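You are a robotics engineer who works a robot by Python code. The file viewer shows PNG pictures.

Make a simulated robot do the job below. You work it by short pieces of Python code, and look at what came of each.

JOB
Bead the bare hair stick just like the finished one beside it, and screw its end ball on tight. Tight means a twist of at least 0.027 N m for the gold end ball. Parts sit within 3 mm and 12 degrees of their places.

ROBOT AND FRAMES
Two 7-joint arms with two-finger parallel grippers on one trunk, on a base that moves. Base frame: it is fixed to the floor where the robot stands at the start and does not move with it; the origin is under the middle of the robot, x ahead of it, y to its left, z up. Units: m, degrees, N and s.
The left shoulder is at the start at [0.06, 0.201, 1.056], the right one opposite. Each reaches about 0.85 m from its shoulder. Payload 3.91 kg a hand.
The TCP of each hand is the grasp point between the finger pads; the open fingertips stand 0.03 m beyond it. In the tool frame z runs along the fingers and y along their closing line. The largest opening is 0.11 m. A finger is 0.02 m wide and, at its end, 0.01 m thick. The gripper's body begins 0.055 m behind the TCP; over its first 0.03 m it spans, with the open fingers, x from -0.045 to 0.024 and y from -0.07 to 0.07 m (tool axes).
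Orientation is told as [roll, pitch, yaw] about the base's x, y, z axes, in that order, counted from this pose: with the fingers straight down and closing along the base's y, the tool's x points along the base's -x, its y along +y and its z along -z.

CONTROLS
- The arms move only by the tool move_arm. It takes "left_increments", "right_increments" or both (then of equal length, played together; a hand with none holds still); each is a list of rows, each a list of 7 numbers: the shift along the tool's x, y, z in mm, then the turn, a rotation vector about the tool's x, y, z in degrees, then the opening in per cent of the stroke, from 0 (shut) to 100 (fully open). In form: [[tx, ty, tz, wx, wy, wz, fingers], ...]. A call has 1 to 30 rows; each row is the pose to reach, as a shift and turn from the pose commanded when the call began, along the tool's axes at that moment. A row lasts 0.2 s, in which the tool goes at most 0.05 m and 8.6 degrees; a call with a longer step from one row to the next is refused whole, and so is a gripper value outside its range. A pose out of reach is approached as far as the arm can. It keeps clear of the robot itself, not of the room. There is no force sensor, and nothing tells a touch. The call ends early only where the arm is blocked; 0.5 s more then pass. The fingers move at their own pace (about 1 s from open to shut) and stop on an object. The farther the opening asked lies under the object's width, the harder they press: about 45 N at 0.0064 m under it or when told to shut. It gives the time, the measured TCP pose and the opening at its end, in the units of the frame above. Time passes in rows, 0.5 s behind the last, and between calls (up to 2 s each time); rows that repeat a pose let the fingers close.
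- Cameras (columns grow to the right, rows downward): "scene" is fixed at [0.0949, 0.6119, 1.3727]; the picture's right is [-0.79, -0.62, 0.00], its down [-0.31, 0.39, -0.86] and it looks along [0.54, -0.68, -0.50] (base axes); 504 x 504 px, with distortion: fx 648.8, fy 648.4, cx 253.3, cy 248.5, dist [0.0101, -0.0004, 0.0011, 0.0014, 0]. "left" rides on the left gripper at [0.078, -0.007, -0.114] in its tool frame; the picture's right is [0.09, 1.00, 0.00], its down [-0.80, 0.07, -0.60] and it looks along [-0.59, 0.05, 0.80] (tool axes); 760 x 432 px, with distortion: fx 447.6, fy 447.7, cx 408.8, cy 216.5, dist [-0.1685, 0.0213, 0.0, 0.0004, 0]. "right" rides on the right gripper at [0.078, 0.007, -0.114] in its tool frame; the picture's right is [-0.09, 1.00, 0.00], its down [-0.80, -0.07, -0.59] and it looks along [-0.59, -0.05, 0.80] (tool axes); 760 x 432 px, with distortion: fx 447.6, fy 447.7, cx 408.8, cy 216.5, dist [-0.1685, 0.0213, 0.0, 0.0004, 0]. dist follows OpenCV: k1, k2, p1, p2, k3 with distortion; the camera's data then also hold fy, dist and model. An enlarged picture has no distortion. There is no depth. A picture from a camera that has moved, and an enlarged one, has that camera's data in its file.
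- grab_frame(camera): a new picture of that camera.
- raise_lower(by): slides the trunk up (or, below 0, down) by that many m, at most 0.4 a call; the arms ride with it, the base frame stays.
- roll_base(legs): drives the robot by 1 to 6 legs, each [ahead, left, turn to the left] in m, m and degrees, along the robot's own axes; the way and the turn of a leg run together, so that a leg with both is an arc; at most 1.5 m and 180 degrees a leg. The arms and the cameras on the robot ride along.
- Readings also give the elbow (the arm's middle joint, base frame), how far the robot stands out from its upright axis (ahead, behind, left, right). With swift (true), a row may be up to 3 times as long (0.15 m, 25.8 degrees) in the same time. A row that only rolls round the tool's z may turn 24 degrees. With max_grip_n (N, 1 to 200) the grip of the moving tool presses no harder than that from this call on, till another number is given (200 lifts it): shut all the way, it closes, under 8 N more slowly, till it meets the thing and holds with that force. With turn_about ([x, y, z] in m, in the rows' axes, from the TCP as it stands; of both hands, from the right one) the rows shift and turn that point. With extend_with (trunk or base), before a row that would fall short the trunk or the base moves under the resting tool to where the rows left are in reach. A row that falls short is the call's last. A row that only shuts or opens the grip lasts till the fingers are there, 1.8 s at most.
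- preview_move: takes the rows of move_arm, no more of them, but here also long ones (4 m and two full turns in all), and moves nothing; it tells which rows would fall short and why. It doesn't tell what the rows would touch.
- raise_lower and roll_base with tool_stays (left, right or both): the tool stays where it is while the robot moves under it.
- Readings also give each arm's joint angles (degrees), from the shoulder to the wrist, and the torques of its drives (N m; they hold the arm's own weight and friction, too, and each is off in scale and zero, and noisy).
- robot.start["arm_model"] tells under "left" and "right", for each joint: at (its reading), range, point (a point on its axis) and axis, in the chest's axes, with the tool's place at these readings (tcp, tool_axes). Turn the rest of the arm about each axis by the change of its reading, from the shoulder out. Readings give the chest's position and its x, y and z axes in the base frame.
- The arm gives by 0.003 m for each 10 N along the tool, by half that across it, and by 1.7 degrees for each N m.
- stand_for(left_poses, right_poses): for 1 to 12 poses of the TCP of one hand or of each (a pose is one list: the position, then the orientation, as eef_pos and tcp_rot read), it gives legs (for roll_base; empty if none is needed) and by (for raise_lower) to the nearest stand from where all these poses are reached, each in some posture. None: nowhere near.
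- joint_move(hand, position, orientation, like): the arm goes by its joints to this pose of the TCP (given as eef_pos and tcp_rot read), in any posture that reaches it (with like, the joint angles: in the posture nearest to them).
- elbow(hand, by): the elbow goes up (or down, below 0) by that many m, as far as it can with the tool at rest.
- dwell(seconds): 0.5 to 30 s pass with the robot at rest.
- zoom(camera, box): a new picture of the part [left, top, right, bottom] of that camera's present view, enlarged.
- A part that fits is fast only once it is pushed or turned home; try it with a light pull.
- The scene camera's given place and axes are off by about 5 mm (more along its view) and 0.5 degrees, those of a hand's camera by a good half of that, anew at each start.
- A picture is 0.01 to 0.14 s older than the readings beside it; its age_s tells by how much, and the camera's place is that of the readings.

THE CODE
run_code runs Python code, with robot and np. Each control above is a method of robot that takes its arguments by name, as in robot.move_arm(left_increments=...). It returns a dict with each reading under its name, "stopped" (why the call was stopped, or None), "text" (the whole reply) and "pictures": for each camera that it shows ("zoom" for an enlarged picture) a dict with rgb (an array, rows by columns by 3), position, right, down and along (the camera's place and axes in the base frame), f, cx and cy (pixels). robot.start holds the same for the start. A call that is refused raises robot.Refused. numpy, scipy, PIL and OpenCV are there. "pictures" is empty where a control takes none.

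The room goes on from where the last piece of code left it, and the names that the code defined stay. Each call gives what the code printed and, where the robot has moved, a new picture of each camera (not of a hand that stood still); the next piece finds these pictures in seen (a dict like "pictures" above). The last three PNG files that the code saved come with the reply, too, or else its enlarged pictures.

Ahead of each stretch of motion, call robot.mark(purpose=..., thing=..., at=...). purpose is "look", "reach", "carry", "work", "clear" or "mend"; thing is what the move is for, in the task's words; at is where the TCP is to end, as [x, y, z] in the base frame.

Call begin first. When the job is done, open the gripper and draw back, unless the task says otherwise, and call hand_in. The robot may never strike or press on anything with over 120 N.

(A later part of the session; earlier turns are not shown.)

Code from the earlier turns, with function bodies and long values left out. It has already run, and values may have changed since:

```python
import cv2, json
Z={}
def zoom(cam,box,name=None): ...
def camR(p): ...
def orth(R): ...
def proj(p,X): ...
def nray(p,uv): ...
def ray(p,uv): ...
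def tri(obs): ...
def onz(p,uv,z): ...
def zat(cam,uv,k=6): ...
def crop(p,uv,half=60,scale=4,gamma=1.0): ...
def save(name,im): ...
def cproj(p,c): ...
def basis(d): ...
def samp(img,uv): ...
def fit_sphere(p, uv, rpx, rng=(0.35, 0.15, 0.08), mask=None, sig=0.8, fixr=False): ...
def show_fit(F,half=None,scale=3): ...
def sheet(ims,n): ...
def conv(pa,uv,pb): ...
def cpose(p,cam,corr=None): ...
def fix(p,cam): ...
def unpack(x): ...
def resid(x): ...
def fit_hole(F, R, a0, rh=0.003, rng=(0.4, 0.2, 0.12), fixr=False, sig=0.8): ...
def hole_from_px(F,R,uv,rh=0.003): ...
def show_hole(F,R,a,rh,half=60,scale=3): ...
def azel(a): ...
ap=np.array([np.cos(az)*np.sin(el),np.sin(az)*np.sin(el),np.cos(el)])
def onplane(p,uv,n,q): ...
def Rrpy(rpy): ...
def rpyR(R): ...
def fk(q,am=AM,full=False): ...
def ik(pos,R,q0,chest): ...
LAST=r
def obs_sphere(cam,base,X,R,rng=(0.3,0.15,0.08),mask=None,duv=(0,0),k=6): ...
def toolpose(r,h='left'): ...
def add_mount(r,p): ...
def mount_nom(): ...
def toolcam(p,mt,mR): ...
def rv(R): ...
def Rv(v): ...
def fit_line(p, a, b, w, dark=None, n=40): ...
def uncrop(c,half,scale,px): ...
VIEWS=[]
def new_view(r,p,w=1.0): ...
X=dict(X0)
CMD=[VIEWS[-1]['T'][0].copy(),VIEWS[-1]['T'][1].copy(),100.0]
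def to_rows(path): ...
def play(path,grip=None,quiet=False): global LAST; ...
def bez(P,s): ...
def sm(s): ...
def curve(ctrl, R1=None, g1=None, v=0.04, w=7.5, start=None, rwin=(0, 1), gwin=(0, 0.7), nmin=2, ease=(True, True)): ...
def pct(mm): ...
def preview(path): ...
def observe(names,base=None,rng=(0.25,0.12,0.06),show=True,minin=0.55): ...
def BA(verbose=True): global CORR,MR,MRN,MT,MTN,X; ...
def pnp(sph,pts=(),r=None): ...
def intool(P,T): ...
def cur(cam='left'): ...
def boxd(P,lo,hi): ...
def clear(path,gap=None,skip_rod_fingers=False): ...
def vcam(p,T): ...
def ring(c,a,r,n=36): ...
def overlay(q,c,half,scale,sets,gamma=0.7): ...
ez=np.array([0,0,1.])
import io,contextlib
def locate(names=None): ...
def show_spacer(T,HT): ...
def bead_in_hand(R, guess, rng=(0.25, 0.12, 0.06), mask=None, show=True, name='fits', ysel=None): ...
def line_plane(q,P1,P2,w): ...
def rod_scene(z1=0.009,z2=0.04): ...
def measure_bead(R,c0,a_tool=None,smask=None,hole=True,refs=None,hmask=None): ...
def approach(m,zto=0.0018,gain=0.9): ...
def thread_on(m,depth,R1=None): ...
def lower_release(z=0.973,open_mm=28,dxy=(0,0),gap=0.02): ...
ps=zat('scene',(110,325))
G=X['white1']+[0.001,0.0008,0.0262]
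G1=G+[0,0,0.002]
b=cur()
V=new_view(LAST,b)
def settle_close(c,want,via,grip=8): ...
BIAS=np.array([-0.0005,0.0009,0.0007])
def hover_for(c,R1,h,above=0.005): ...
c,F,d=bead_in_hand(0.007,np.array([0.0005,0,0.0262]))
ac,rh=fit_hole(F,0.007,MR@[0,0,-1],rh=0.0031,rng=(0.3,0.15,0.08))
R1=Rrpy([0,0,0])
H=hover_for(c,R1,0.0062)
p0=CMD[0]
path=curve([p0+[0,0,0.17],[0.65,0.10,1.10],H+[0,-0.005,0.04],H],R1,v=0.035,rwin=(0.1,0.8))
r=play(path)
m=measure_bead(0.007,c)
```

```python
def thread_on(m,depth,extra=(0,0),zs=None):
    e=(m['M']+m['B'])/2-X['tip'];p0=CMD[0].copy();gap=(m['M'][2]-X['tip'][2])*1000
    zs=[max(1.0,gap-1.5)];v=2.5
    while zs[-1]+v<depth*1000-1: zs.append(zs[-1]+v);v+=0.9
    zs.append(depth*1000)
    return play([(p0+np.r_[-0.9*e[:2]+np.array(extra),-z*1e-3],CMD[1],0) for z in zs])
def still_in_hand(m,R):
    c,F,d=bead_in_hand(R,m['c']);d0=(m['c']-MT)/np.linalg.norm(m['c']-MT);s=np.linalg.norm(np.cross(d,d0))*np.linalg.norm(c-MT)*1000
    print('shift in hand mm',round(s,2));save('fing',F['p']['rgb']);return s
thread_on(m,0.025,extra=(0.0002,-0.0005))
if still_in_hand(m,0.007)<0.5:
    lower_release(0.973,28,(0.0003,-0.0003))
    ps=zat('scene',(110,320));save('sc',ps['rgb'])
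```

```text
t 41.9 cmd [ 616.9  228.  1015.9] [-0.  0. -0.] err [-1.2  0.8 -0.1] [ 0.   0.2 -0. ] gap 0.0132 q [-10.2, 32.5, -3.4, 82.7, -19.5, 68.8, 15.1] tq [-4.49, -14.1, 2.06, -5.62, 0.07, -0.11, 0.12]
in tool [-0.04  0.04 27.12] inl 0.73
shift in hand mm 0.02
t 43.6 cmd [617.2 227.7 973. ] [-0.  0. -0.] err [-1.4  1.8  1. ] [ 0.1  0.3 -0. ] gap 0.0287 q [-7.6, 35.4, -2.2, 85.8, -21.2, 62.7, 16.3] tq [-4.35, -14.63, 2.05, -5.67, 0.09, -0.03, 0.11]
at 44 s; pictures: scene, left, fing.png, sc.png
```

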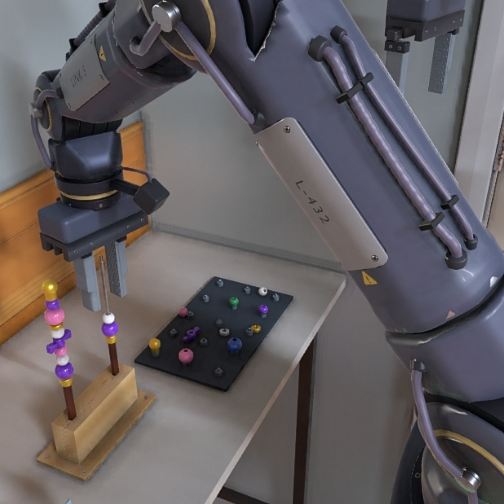

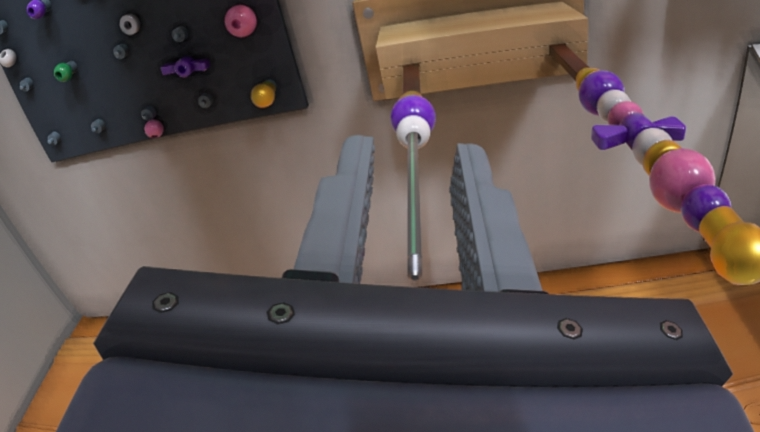

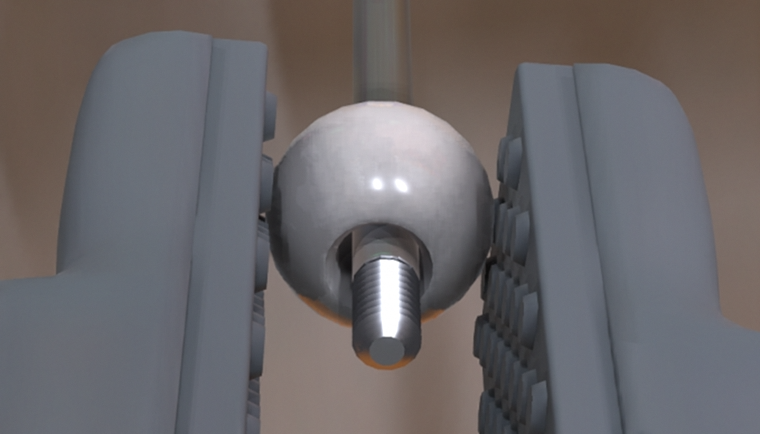

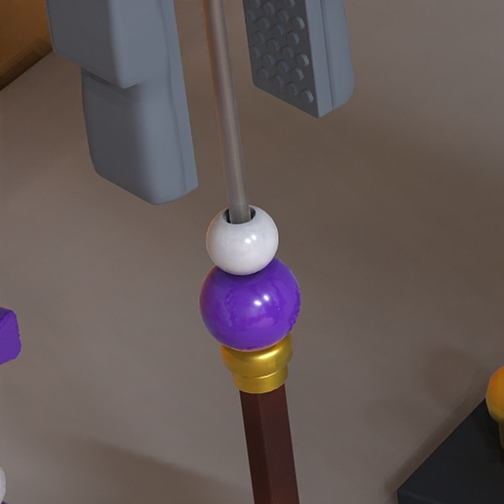

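```python
b=cur();V=new_view(LAST,b);V['sph']=observe(['green','pinkS','purpS','pinkB','ball','f_pinkB','f_purpB'],base=b,show=False)
T=pnp(V['sph']);V['T']=T
ims=[];AX=[]
for W in [w for w in VIEWS if 'T' in w and any(n=='pinkS' for n,F in w['sph'])][1:]:
    F=dict(W['sph'])['pinkS'];Rc=MR@W['T'][1].T
    for r0 in (0.0031,):
        a,rh=fit_hole(F,0.007,Rc@ap,rh=r0,rng=(0.25,0.15,0.1),fixr=True);aw=Rc.T@a;print(azel(aw),rh,np.degrees(np.arccos(-a@F['d'])));AX.append(aw)
    ims.append(show_hole(F,0.007,a,rh,70,4))
save('fits',np.hstack(ims))
G=X['pinkS']+[0,0,0.0262]
q0=np.array(LAST['left_joint angles']);chest=np.array(LAST['chest position'])
for pitch in (0,10):
  R0=Rrpy([0,pitch,16]);q,e=ik(X['pinkS']-R0[:,2]*0.026,R0,q0,chest);print('pick',pitch,q.round(0),round(e,2))
  for yaw in (-15,0,16,35):
    R1=Rrpy([0,pitch-53,yaw]);q1,e=ik(X['tip']+[0,0,0.012]-R1[:,2]*0.026,R1,q,chest);q2,e2=ik(X['tip']+[0,0,-0.05]-R1[:,2]*0.026,R1,q1,chest);print('  rod',yaw,q1.round(0),round(e,2),q2.round(0))
```

```text
green [-5.1 -1.6] 13.95 0.85
pinkS [-4.8 -1. ] 14.02 1.0
purpS [-6.3 -2.7] 13.93 0.89
pinkB [-3.2 -2.8] 19.99 1.0
ball [-3.5 -1.3] 15.93 0.66
f_pinkB [ 5.5 -1.4] 19.93 0.62
f_purpB [ 3.6 -2.8] 19.87 0.73
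pnp [616.5 229.7 973.8] [0.09 0.3  0.  ] minus cmd [-0.6  2.   0.8] minus read [ 0.7  0.2 -0.2] rms 0.43
[20.3 47.3] 0.0031 64.15185069736137
[20.5 47.5] 0.0031 67.77266863805465
pick 0 [-21.  72.  -5.  59. -17.  57.  45.] 0.0
  rod -15 [-21.  12. -24. 125. -35.  -8.  12.] 0.01 [-19.  23. -28. 128. -30. -23.   7.]
  rod 0 [   6.   14.   16.  127. -121.   26.  110.] 0.02 [  14.   25.   21.  130. -142.   35.  127.]
  rod 16 [ -16.   18.    2.  124. -107.   41.  116.] 0.01 [ -11.   28.    3.  127. -123.   45.  133.]
  rod 35 [-35.  27. -13. 116. -88.  53. 121.] 0.01 [-32.  36. -14. 119. -99.  51. 136.]
pick 10 [-16.  78.  -1.  46. -13.  72.  40.] 0.0
  rod -15 [ -3.  12.  -1. 118. -34.  11.  11.] 0.01 [-13.  20. -17. 122. -31.  -3.   8.]
  rod 0 [-20.  13. -12. 119. -74.  19.  68.] 0.02 [  -6.   21.   -1.  123. -113.   20.  105.]
  rod 16 [-22.  17.  -6. 117. -80.  35.  90.] 0.01 [ -18.   25.   -6.  121. -101.   33.  112.]
  rod 35 [-32.  24. -12. 111. -73.  49. 103.] 0.01 [-31.  32. -14. 115. -83.  43. 118.]
at 44 s; pictures: fits.png
```

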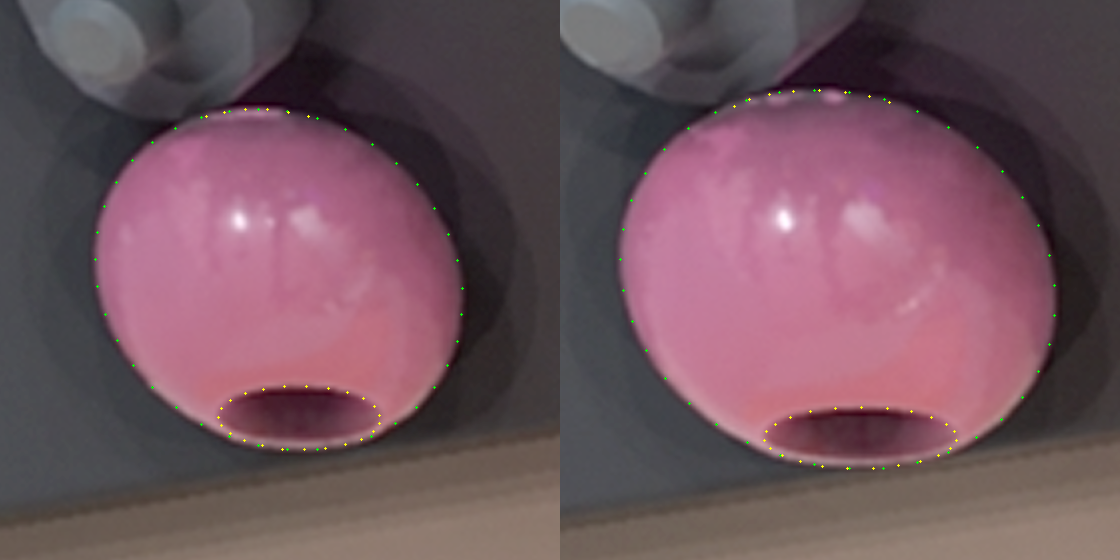

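```python
G=X['pinkS']+[0.0008,0.0004,0.0260];G1=G+[0,0,0.002]
path=curve([[0.69,0.229,0.985],[0.69,0.14,1.0],G1+[0,0,0.12],G1],Rrpy([0,0,20.4]),pct(26),v=0.035,rwin=(0.25,0.85),gwin=(0.3,0.7))
clear(path)
robot.mark(purpose='reach',thing='small pink bead',at=G.tolist())
r=play(path)
c,F,d=bead_in_hand(0.007,np.array([0,0,0.0285]))
T=locate(['green','pinkS','pinkB','ball','white2']);print(intool(X['pinkS'],T)*1000)
apw=np.mean(AX,0);apw/=np.linalg.norm(apw);at=T[1].T@apw;print(at)
save('fits',show_hole(F,0.007,MR@at,0.0031,150,2.5))
```

```text
{('finished', 'finger'): 37, ('finished', 'body'): 11, ('finished', 'cam'): 67, ('rod', 'finger'): 9, ('rod', 'body'): 22, ('rod', 'cam'): 58}
t 46.4 cmd [686.8  39.1 819.3] [ 0.   0.  20.4] err [0.6 0.2 0.7] [ 0.18  0.39 -0.1 ] gap 0.0256 q [-21.0, 72.0, -5.8, 58.5, -15.9, 57.5, 48.6] tq [-5.83, -20.36, 1.63, -5.28, 0.12, -0.13, 0.03]
in tool [ 0.9   0.53 27.94] inl 0.78
['pinkS', 'pinkB', 'ball'] pnp [687.3  38.4 819.3] [ 0.31  0.33 20.25] minus cmd [ 0.4 -0.7 -0. ] minus read [-0.1 -0.9 -0.7] rms 0.36
[ 0.8969  0.5338 27.9955]
[-0.7322  0.0062 -0.6811]
at 46 s; pictures: scene, left, fits.png
```

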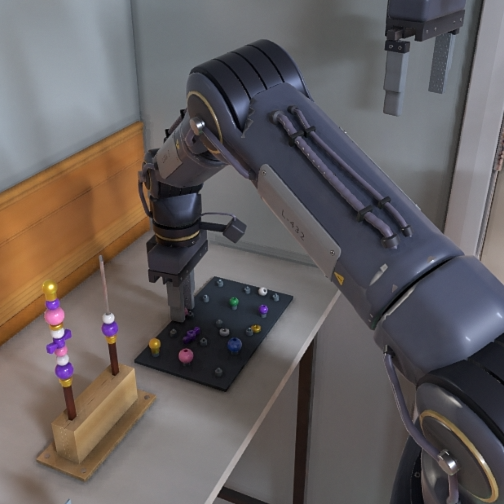

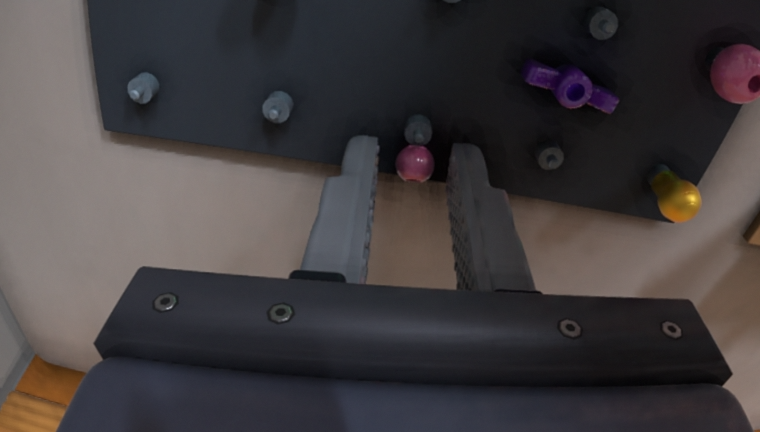

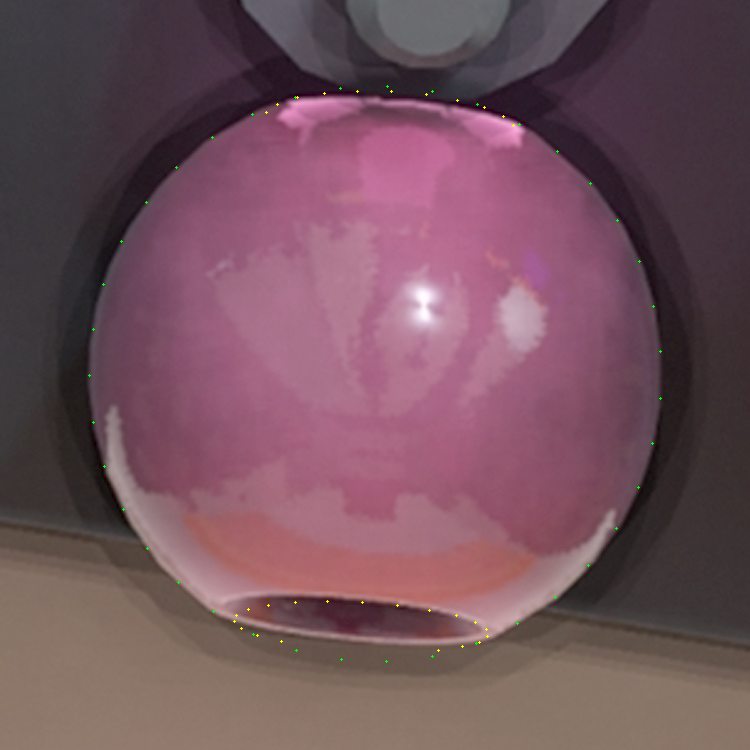

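```python
r=settle_close(c,[c[0],0,0.026],19)
c,F,d=bead_in_hand(0.007,np.array([0.0009,0,0.026]))
T=locate(['green','pinkB','ball','white2']);print(intool(X['pinkS'],T)*1000)
def show_rim(F,R,a,rh=0.0032,h=0.00605,half=150,scale=3,Cc=None):
    p=F['p'];im=crop(p,F['uv'],half,scale,0.7).copy();Cc=F['d']*R/np.sin(F['al']) if Cc is None else Cc
    for sg in (1,-1):
        for u in cproj(p,ring(Cc+sg*a*h,a,rh,40)): cv2.circle(im,tuple(np.round((u-F['uv']+half)*scale).astype(int)),1,(255,255,0),-1)
    for u in cproj(p,ring(Cc*np.cos(F['al'])**2,F['d'],R*np.cos(F['al']),60)): cv2.circle(im,tuple(np.round((u-F['uv']+half)*scale).astype(int)),1,(0,255,0),-1)
    return im
save('fits',show_rim(F,0.007,MR@at))
```

```text
t 48.3 cmd [686.7  39.6 817.4] [ 0.   0.  20.4] err [-1.3  0.3  0.8] [ 0.13 -0.06 -0.2 ] gap 0.0137 q [-21.1, 71.8, -6.0, 59.3, -16.0, 56.6, 48.8] tq [-5.59, -20.09, 1.69, -5.72, 0.09, -0.02, 0.07]
in tool [ 0.2  -0.02 25.09] inl 0.6
['pinkB', 'ball'] pnp [685.9  39.  816.9] [ 0.09 -0.08 20.18] minus cmd [-0.7 -0.6 -0.4] minus read [ 0.5 -0.9 -1.3] rms 0.49
[ 0.0054 -0.3318 25.6534]
at 48 s; pictures: scene, left, fits.png
```

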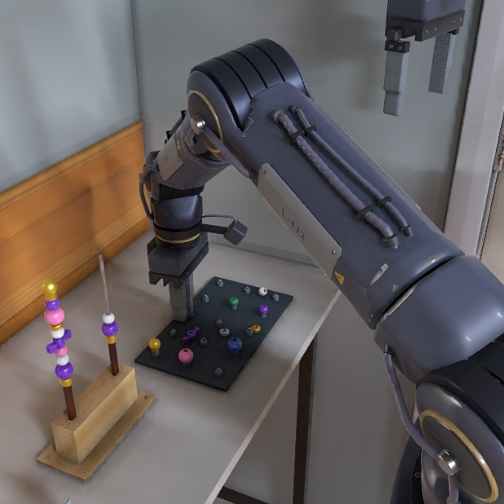

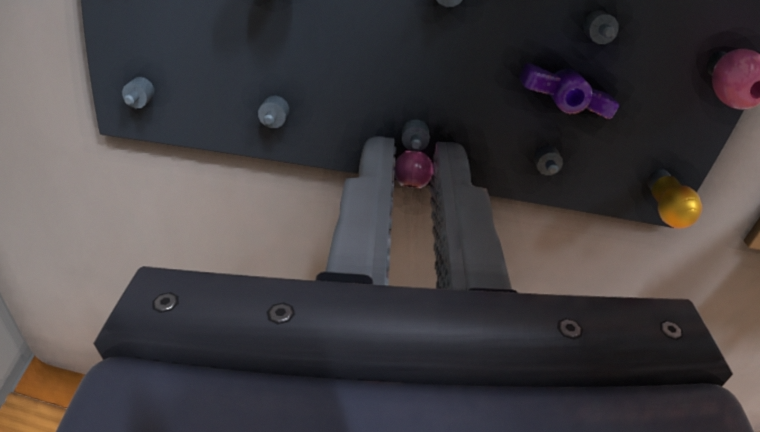

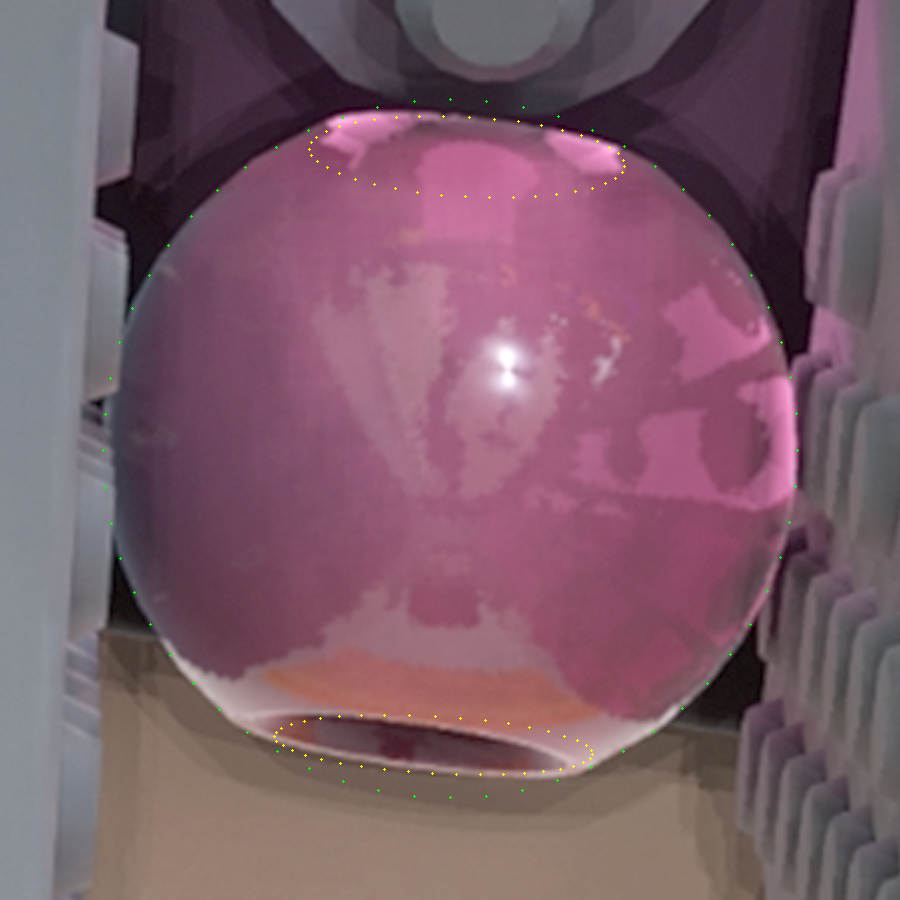

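```python
def upright(R,at):
    a=R@at;a/=np.linalg.norm(a);k=np.cross(a,ez);s=np.linalg.norm(k)
    return R if s<1e-9 else Rv(k/s*np.arctan2(s,a@ez))@R
at=np.array([-0.755,-0.035,-0.655]);at/=np.linalg.norm(at);c=np.array([0.0,0,0.0255])
R1=upright(Rrpy([0,-49,20]),at);print(rpyR(R1))
H=hover_for(c,R1,0.00605,0.007);p0=CMD[0]
path=curve([p0+[0,0,0.17],[0.63,0.10,1.10],H+[0,-0.005,0.05],H],R1,v=0.03,w=6,rwin=(0.1,0.85))
clear(path,0.014);preview(path)
robot.mark(purpose='carry',thing='small pink bead onto the bare hair stick',at=[float(H[0]),float(H[1]),0.965])
r=play(path)
```

```text
[ -3.0587 -49.0163  22.3089]
{('finished', 'finger'): 53, ('finished', 'body'): 80, ('finished', 'cam'): 130, ('rod', 'finger'): 5, ('rod', 'body'): 87, ('rod', 'cam'): 120}
16 every row is in reach
t 51.8 cmd [ 598.1  222.5 1033.4] [ -3.1 -49.   22.3] err [-2.2  1.4  0.1] [-0.03  0.   -0.04] gap 0.0137 q [-53.7, 23.1, -42.2, 121.4, -90.3, 26.3, 111.8] tq [-1.95, -5.87, 0.66, -5.53, -0.24, 0.05, 0.0]
at 52 s; pictures: scene, left
```

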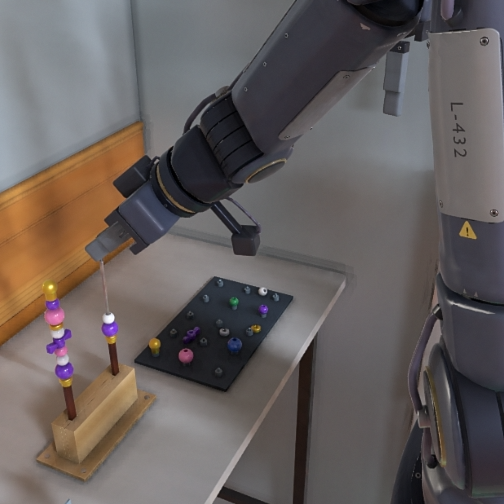

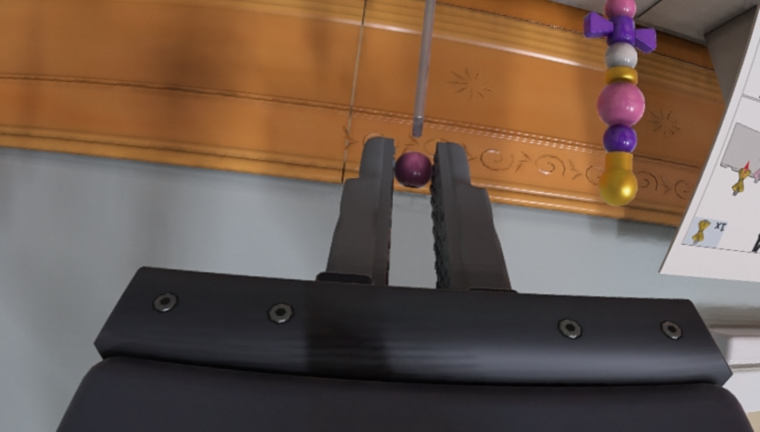

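```python
b=cur();sph=observe(['f_ball','f_purpS','f_pinkB','f_w2'],base=b,minin=0.45)
pa=zat('left',(415,150));ps=zat('scene',(103,252))
c2,F,d=bead_in_hand(0.007,c)
T=pnp(sph)
save('fing',np.hstack([crop(pa,(380,217),217,2,0.6),cv2.resize(crop(ps,(252,252),124,3.5,0.7),(868,868))]))
save('rim',show_rim(F,0.007,MR@at))
print(proj(vcam(pa,T),X['tip']),proj(vcam(pa,T),X['neck']))
```

```text
f_ball [-10.2  18.7] 16.02 0.47
f_purpS [-9.8 15.5] 13.92 0.73
f_pinkB [-10.7  14.8] 20.1 0.71
f_w2 [-10.   13.4] 14.09 0.74
in tool [-1.1   0.11 26.98] inl 0.36
pnp [ 596.4  223.2 1033.3] [ -3.09 -49.    22.29] minus cmd [-1.7  0.6 -0.1] minus read [ 0.5 -0.7 -0.2] rms 0.54
[386.5279 144.7855] [398.6393  34.341 ]
at 52 s; pictures: fits.png, fing.png, rim.png
```

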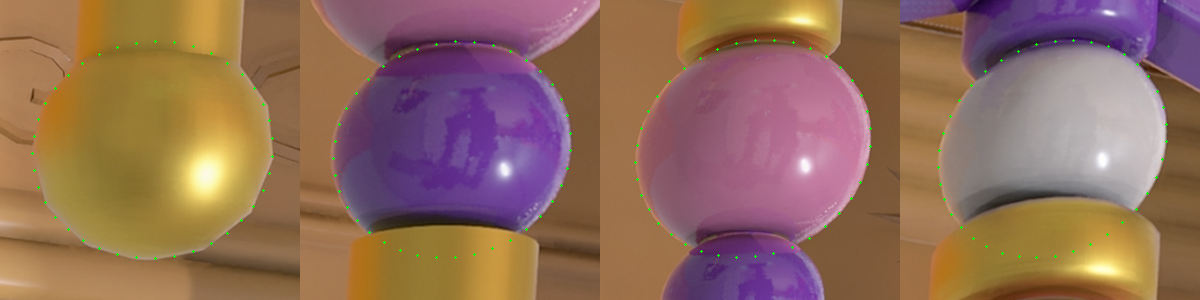

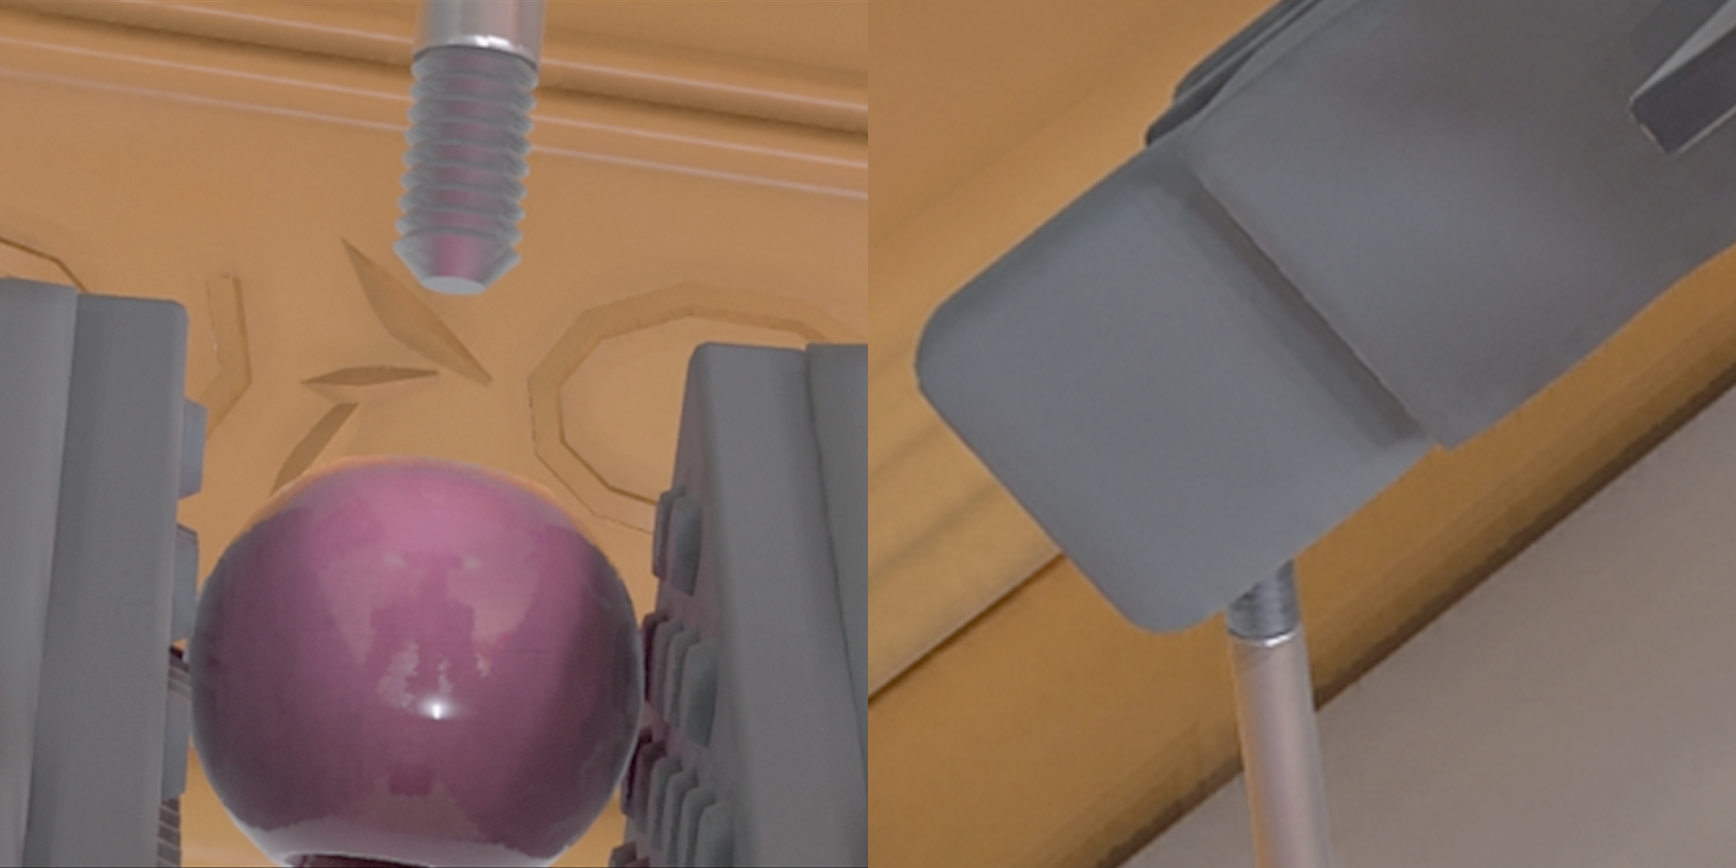

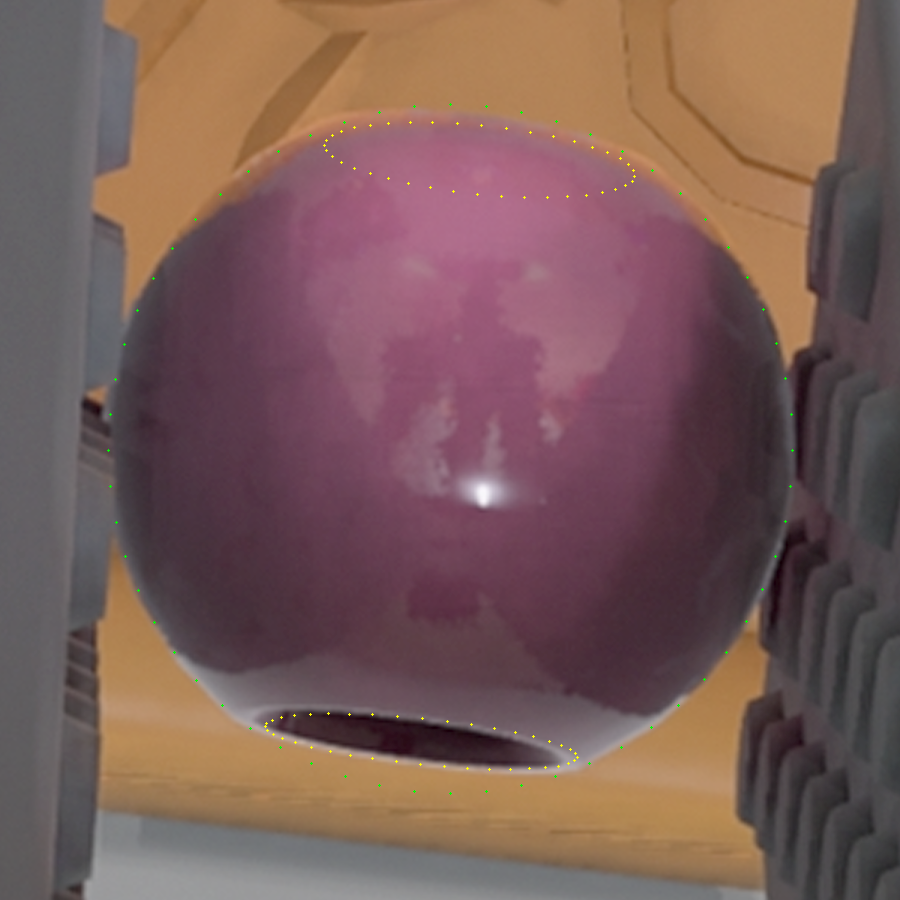

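```python
pts=[('tip',nray(pa,(391,143)),1/2680),('neck',nray(pa,(401.5,31)),1.5/2680)]
T=pnp(sph,pts)
q=vcam(pa,T);print(proj(q,X['tip']),proj(q,X['neck']))
B=T[0]+T[1]@c;a=T[1]@at;M=B-a*0.00605;print('mouth-tip',(M-X['tip'])*1000,a)
n,o,a1,a2,ww=line_plane(q,X['tip']-[0,0,0.0076],X['tip']-[0,0,0.0088],0.004);print(ww, 0.004/np.linalg.norm(X['neck']-q['position'])*q['f'])
rod_scene(0.012,0.04)
qs=fix(ps,'scene')
fing=[]
for y in (0.0074,0.0105,0.0135,0.0168):
    for s in np.linspace(-1,1,21): fing.append([0.01*s,y,0.03])
    for s in np.linspace(0,1,21): fing+= [[0.01,y,0.03-0.02*s],[-0.01,y,0.03-0.02*s]]
fing=np.array(fing);FW=T[0]+fing@T[1].T
save('sc',overlay(qs,(240,240),90,5,[(FW[:63],(0,255,0)),(FW[189:],(255,0,0)),(ring(X['neck'],ez,0.002),(255,255,0))]))
```

```text
pnp [ 596.2  222.8 1033.5] [ -3.15 -48.99  22.36] minus cmd [-2.   0.3  0.2] minus read [ 0.3 -1.1  0. ] rms 0.65
[390.1837 142.8518] [402.3213  32.694 ]
mouth-tip [-1.4671 -0.6376  6.4756] [-0.      0.0011  1.    ]
(np.float64(63.83079120139266), np.float64(65.50732092872532)) 62.99276681664617
scene rod offset mm -0.11 -0.14 [22.2 20.2]
at 52 s; pictures: sc.png
```

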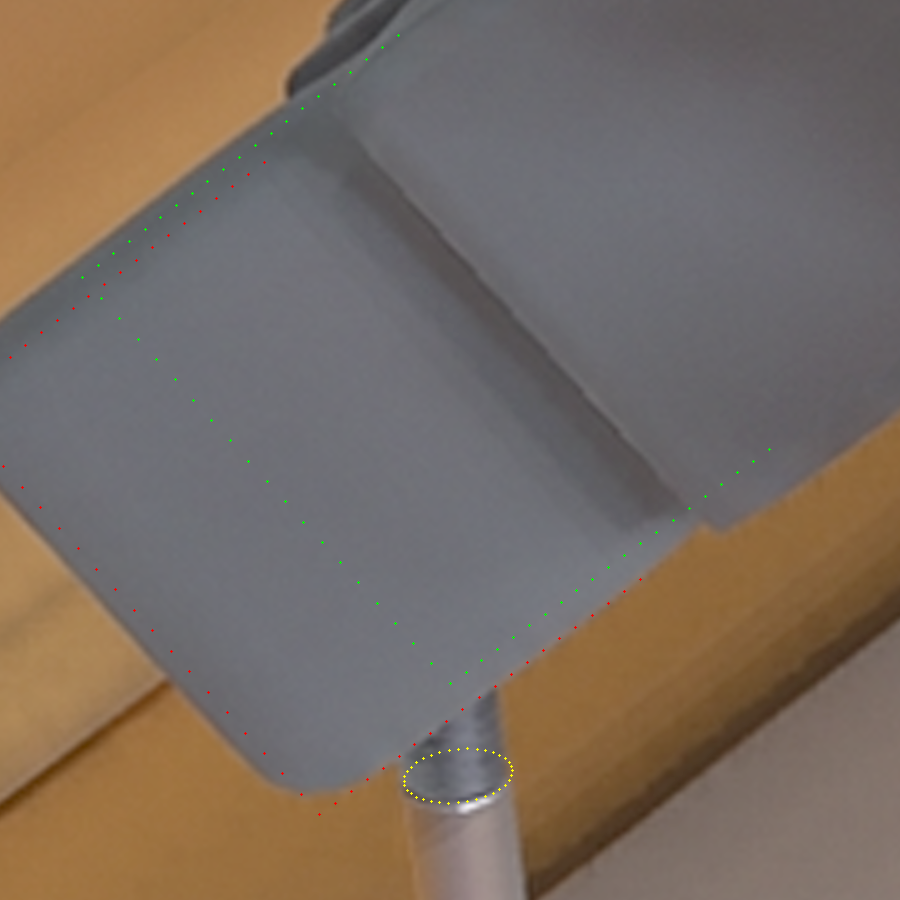

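```python
def locate_side(names=('f_ball','f_purpS','f_pinkB','f_w2'),zr=(0.010,0.022)):
    b=cur()
    with contextlib.redirect_stdout(io.StringIO()):
        sph=observe(list(names),base=b,show=False,minin=0.4);T=pnp(sph)
    P1,P2=X['tip']-[0,0,zr[0]],X['tip']-[0,0,zr[1]]
    p=zat('left',proj(vcam(b,T),(P1+P2)/2));q=vcam(p,T);n,o,a1,a2,ww=line_plane(q,P1,P2,0.004)
    X['_r1'],X['_r2']=P1,P2
    T=pnp(sph,[('_r1',nray(p,a1),1/2680),('_r2',nray(p,a2),1/2680)]);X.pop('_r1');X.pop('_r2');return T
def side_state(c,at,h=0.00605,**k):
    T=locate_side(**k);B=T[0]+T[1]@c;a=T[1]@at;M=B-a*h;print('mouth-tip',((M-X['tip'])*1000).round(2),a.round(3))
    pa=zat('left',(415,160));q=vcam(pa,T)
    save('fing',overlay(q,(380,217),217,2,[(ring(M,a,0.0032),(0,255,255)),(ring(B+a*h,a,0.0032),(0,255,0)),(ring(X['neck'],ez,0.002),(255,255,0)),(ring(X['tip'],ez,0.001,12),(255,255,0))],0.6))
    return dict(T=T,c=c,B=B,a=a,at=at,M=M)
m=dict(M=M,B=B,c=c);approach(m,0.002,0.8);m=side_state(c,at)
```

```text
t 52.5 cmd [ 599.3  223.1 1028.9] [ -3.1 -49.   22.3] err [-2.1 -0.6  0.9] [ 0.01 -0.09  0.06] gap 0.0137 q [-53.2, 24.0, -42.2, 121.3, -91.7, 25.7, 113.3] tq [-2.75, -5.95, 0.19, -5.55, -0.23, 0.04, 0.13]
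pnp [ 597.6  222.2 1029.2] [ -3.04 -49.1   22.36] minus cmd [-1.7 -0.9  0.3] minus read [ 0.4 -0.3 -0.6] rms 0.45
mouth-tip [-0.05 -1.2   2.13] [-0.001 -0.001  1.   ]
at 52 s; pictures: scene, left, fing.png
```

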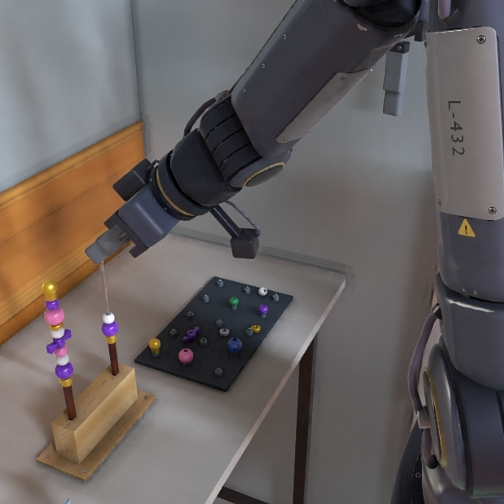

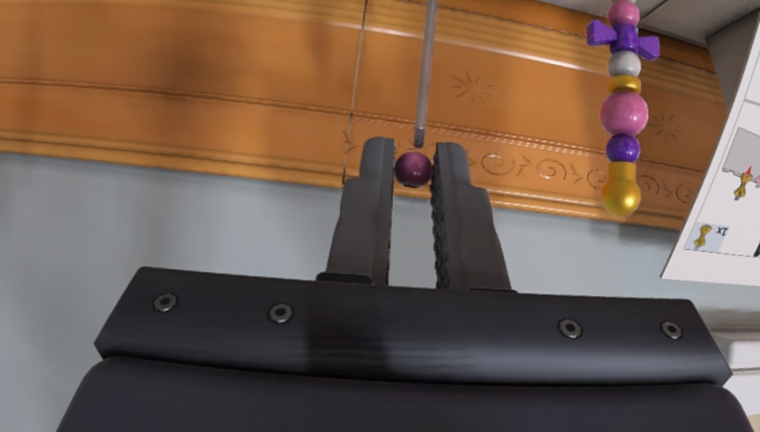

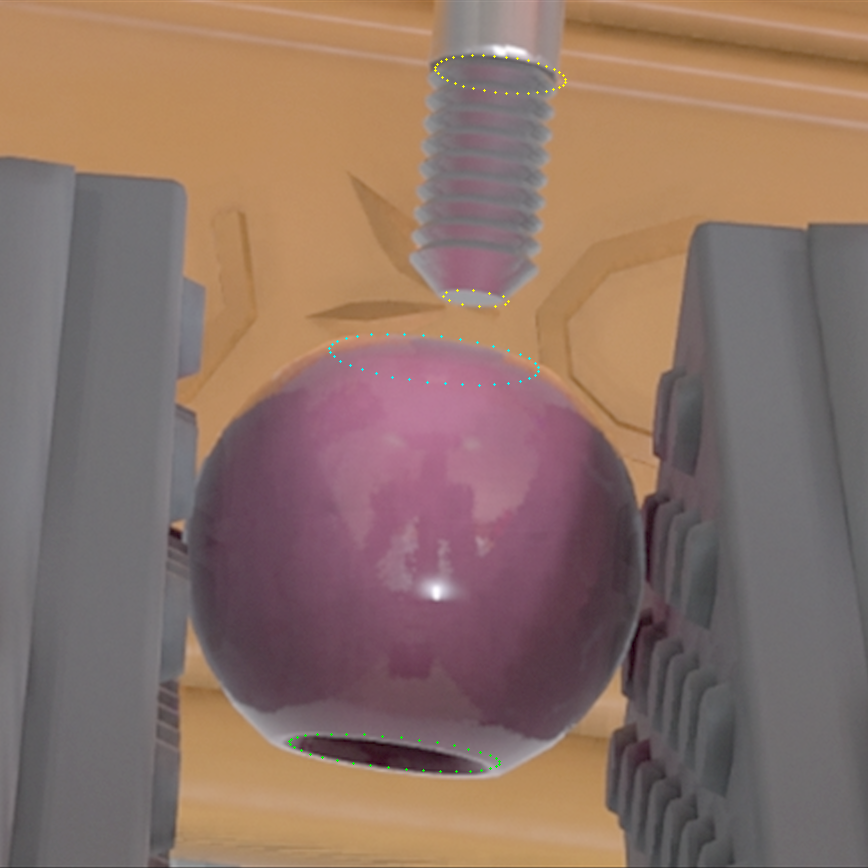

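```python
p0=CMD[0].copy()
r=play([(p0+[0,0.0011,-0.0007],CMD[1],0),(p0+[0,0.0011,-0.0022],CMD[1],0),(p0+[0,0.0011,-0.0045],CMD[1],0)])
m=side_state(c,at)
```

```text
t 53.3 cmd [ 599.3  224.2 1024.4] [ -3.1 -49.   22.3] err [-0.7  0.6  0.9] [-0.09 -0.02 -0.12] gap 0.0137 q [-52.7, 24.4, -42.3, 121.6, -93.5, 25.1, 115.2] tq [-2.51, -6.45, 0.35, -5.08, -0.24, 0.19, 0.19]
pnp [ 597.8  224.4 1025.9] [ -3.12 -49.02  22.26] minus cmd [-1.5  0.3  1.5] minus read [-0.8 -0.4  0.6] rms 0.74
mouth-tip [ 0.17  0.92 -1.16] [-0.     0.001  1.   ]
at 53 s; pictures: scene, left, fing.png
```

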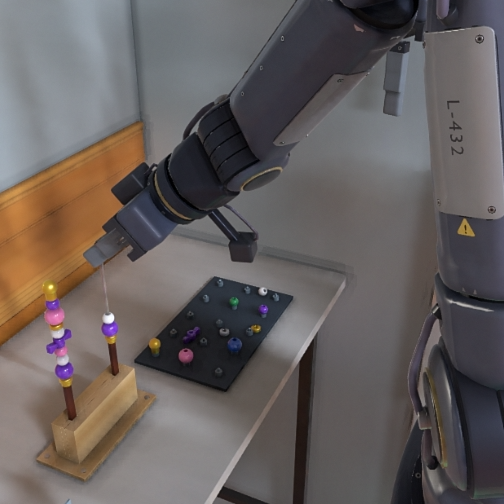

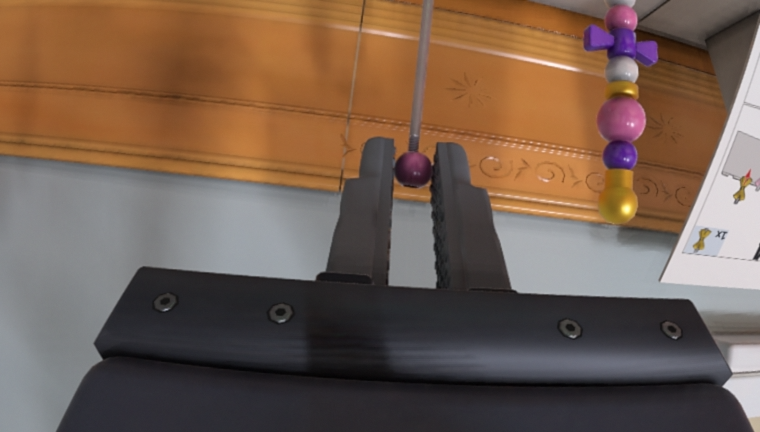

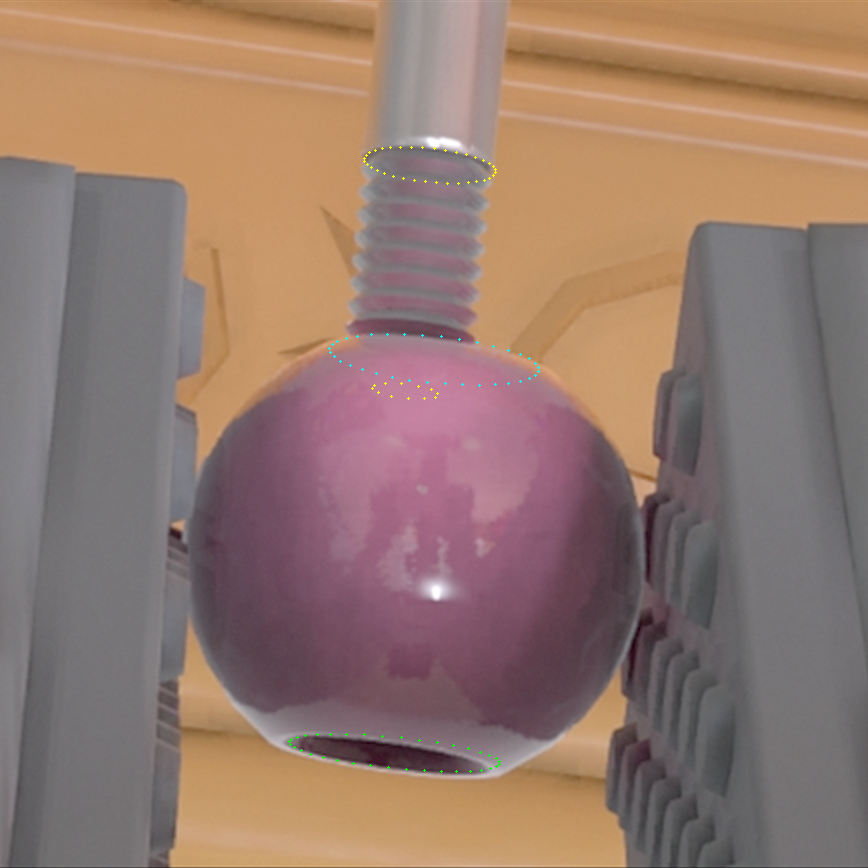

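```python
p0=CMD[0].copy()
r=play([(p0+[0,-0.0005,-z*1e-3],CMD[1],0) for z in (1.5,4,7.5,12,17,20)])
m=side_state(c,at)
```

```text
t 54.8 cmd [ 599.3  223.7 1004.4] [ -3.1 -49.   22.3] err [-1.6  1.7  1.4] [-0.03  0.   -0.04] gap 0.0137 q [-50.4, 27.6, -41.1, 123.0, -102.8, 24.3, 126.2] tq [-2.53, -7.46, 0.25, -4.71, -0.2, 0.19, 0.14]
pnp [ 597.6  224.4 1005.5] [ -3.09 -49.    22.29] minus cmd [-1.7  0.8  1.1] minus read [-0.1 -1.  -0.3] rms 0.75
mouth-tip [ -0.05   0.98 -21.58] [0. 0. 1.]
at 55 s; pictures: scene, left, fing.png
```

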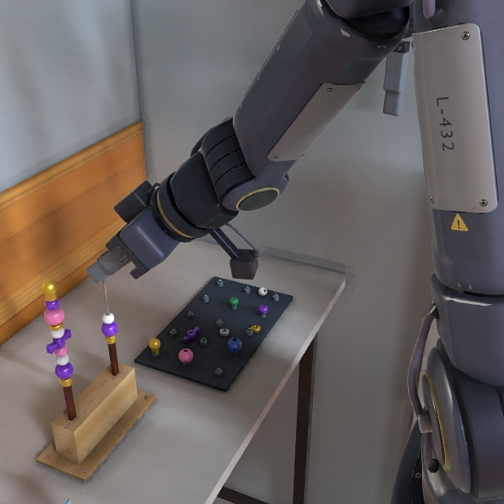

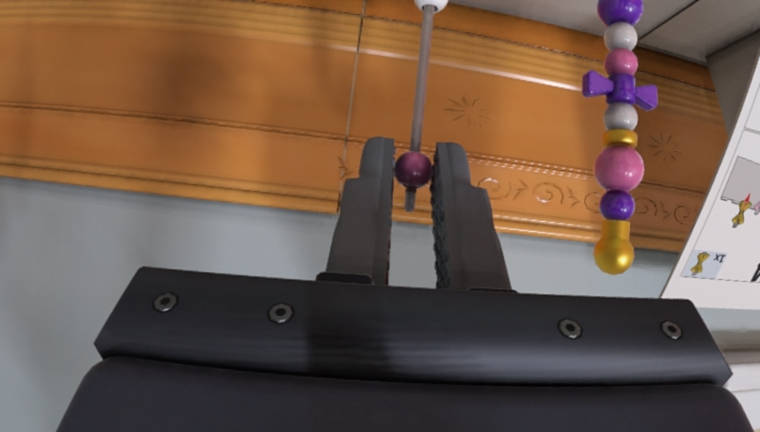

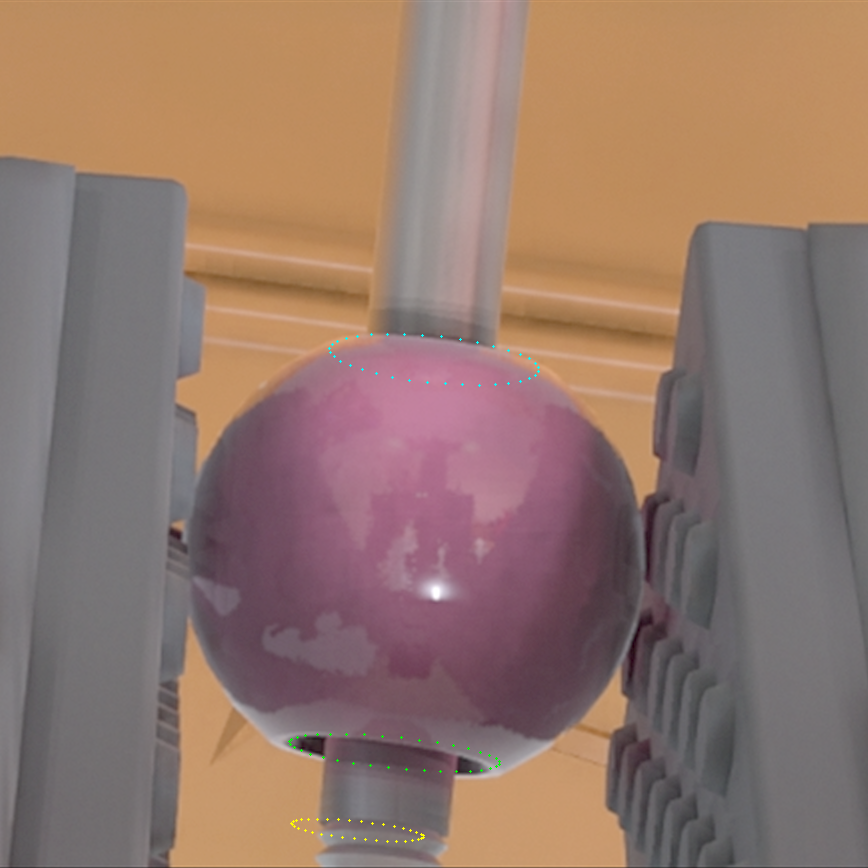

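```python
lower_release(0.968,44,(0,-0.0007))
ps=zat('scene',(107,310));save('sc',ps['rgb'])
b=cur()
with contextlib.redirect_stdout(io.StringIO()): sph=observe(['f_ball','f_purpS','f_pinkB','f_w2','f_pink','f_w1','f_purpB'],base=b,show=False,minin=0.4)
T=pnp(sph);fb=np.r_[X['f_w2'][:2],(X['f_w2'][2]+X['f_pink'][2])/2];print(fb)
pb=zat('left',proj(vcam(b,T),fb),4);qb=vcam(pb,T)
def bowpts(C,az,L=0.0175,hh=0.005,tt=0.003):
    u=np.array([np.cos(np.radians(az)),np.sin(np.radians(az)),0]);w=np.cross(ez,u);out=[]
    for s in (1,-1):
        for t in np.linspace(-1,1,9):
            for k in (1,-1): out+=[C+s*L*u+k*hh*ez+t*tt*w,C+s*L*u+t*hh*ez+k*tt*w]
    return np.array(out)
q2=fix(Z['s_bot'],'scene')
save('fing',np.hstack([overlay(qb,proj(qb,fb),260,1.4,[(bowpts(fb,104),(0,255,0))]),overlay(q2,proj(q2,fb),104,3.5,[(bowpts(fb,104),(0,255,0))])]))
```

```text
t 56.8 cmd [599.3 223.  968. ] [ -3.1 -49.   22.3] err [-2.8  0.8 -0.5] [-0.03  0.   -0.04] gap 0.0436 q [-43.4, 32.7, -35.2, 124.4, -117.6, 26.6, 142.8] tq [-3.41, -9.48, 0.06, -3.89, -0.09, 0.48, 0.06]
pnp [597.8 223.1 967.3] [ -3.07 -48.99  22.27] minus cmd [-1.5  0.1 -0.7] minus read [ 1.3 -0.7 -0.2] rms 0.45
[0.5954 0.3116 0.9434]
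at 57 s; pictures: scene, left, sc.png, fing.png
```

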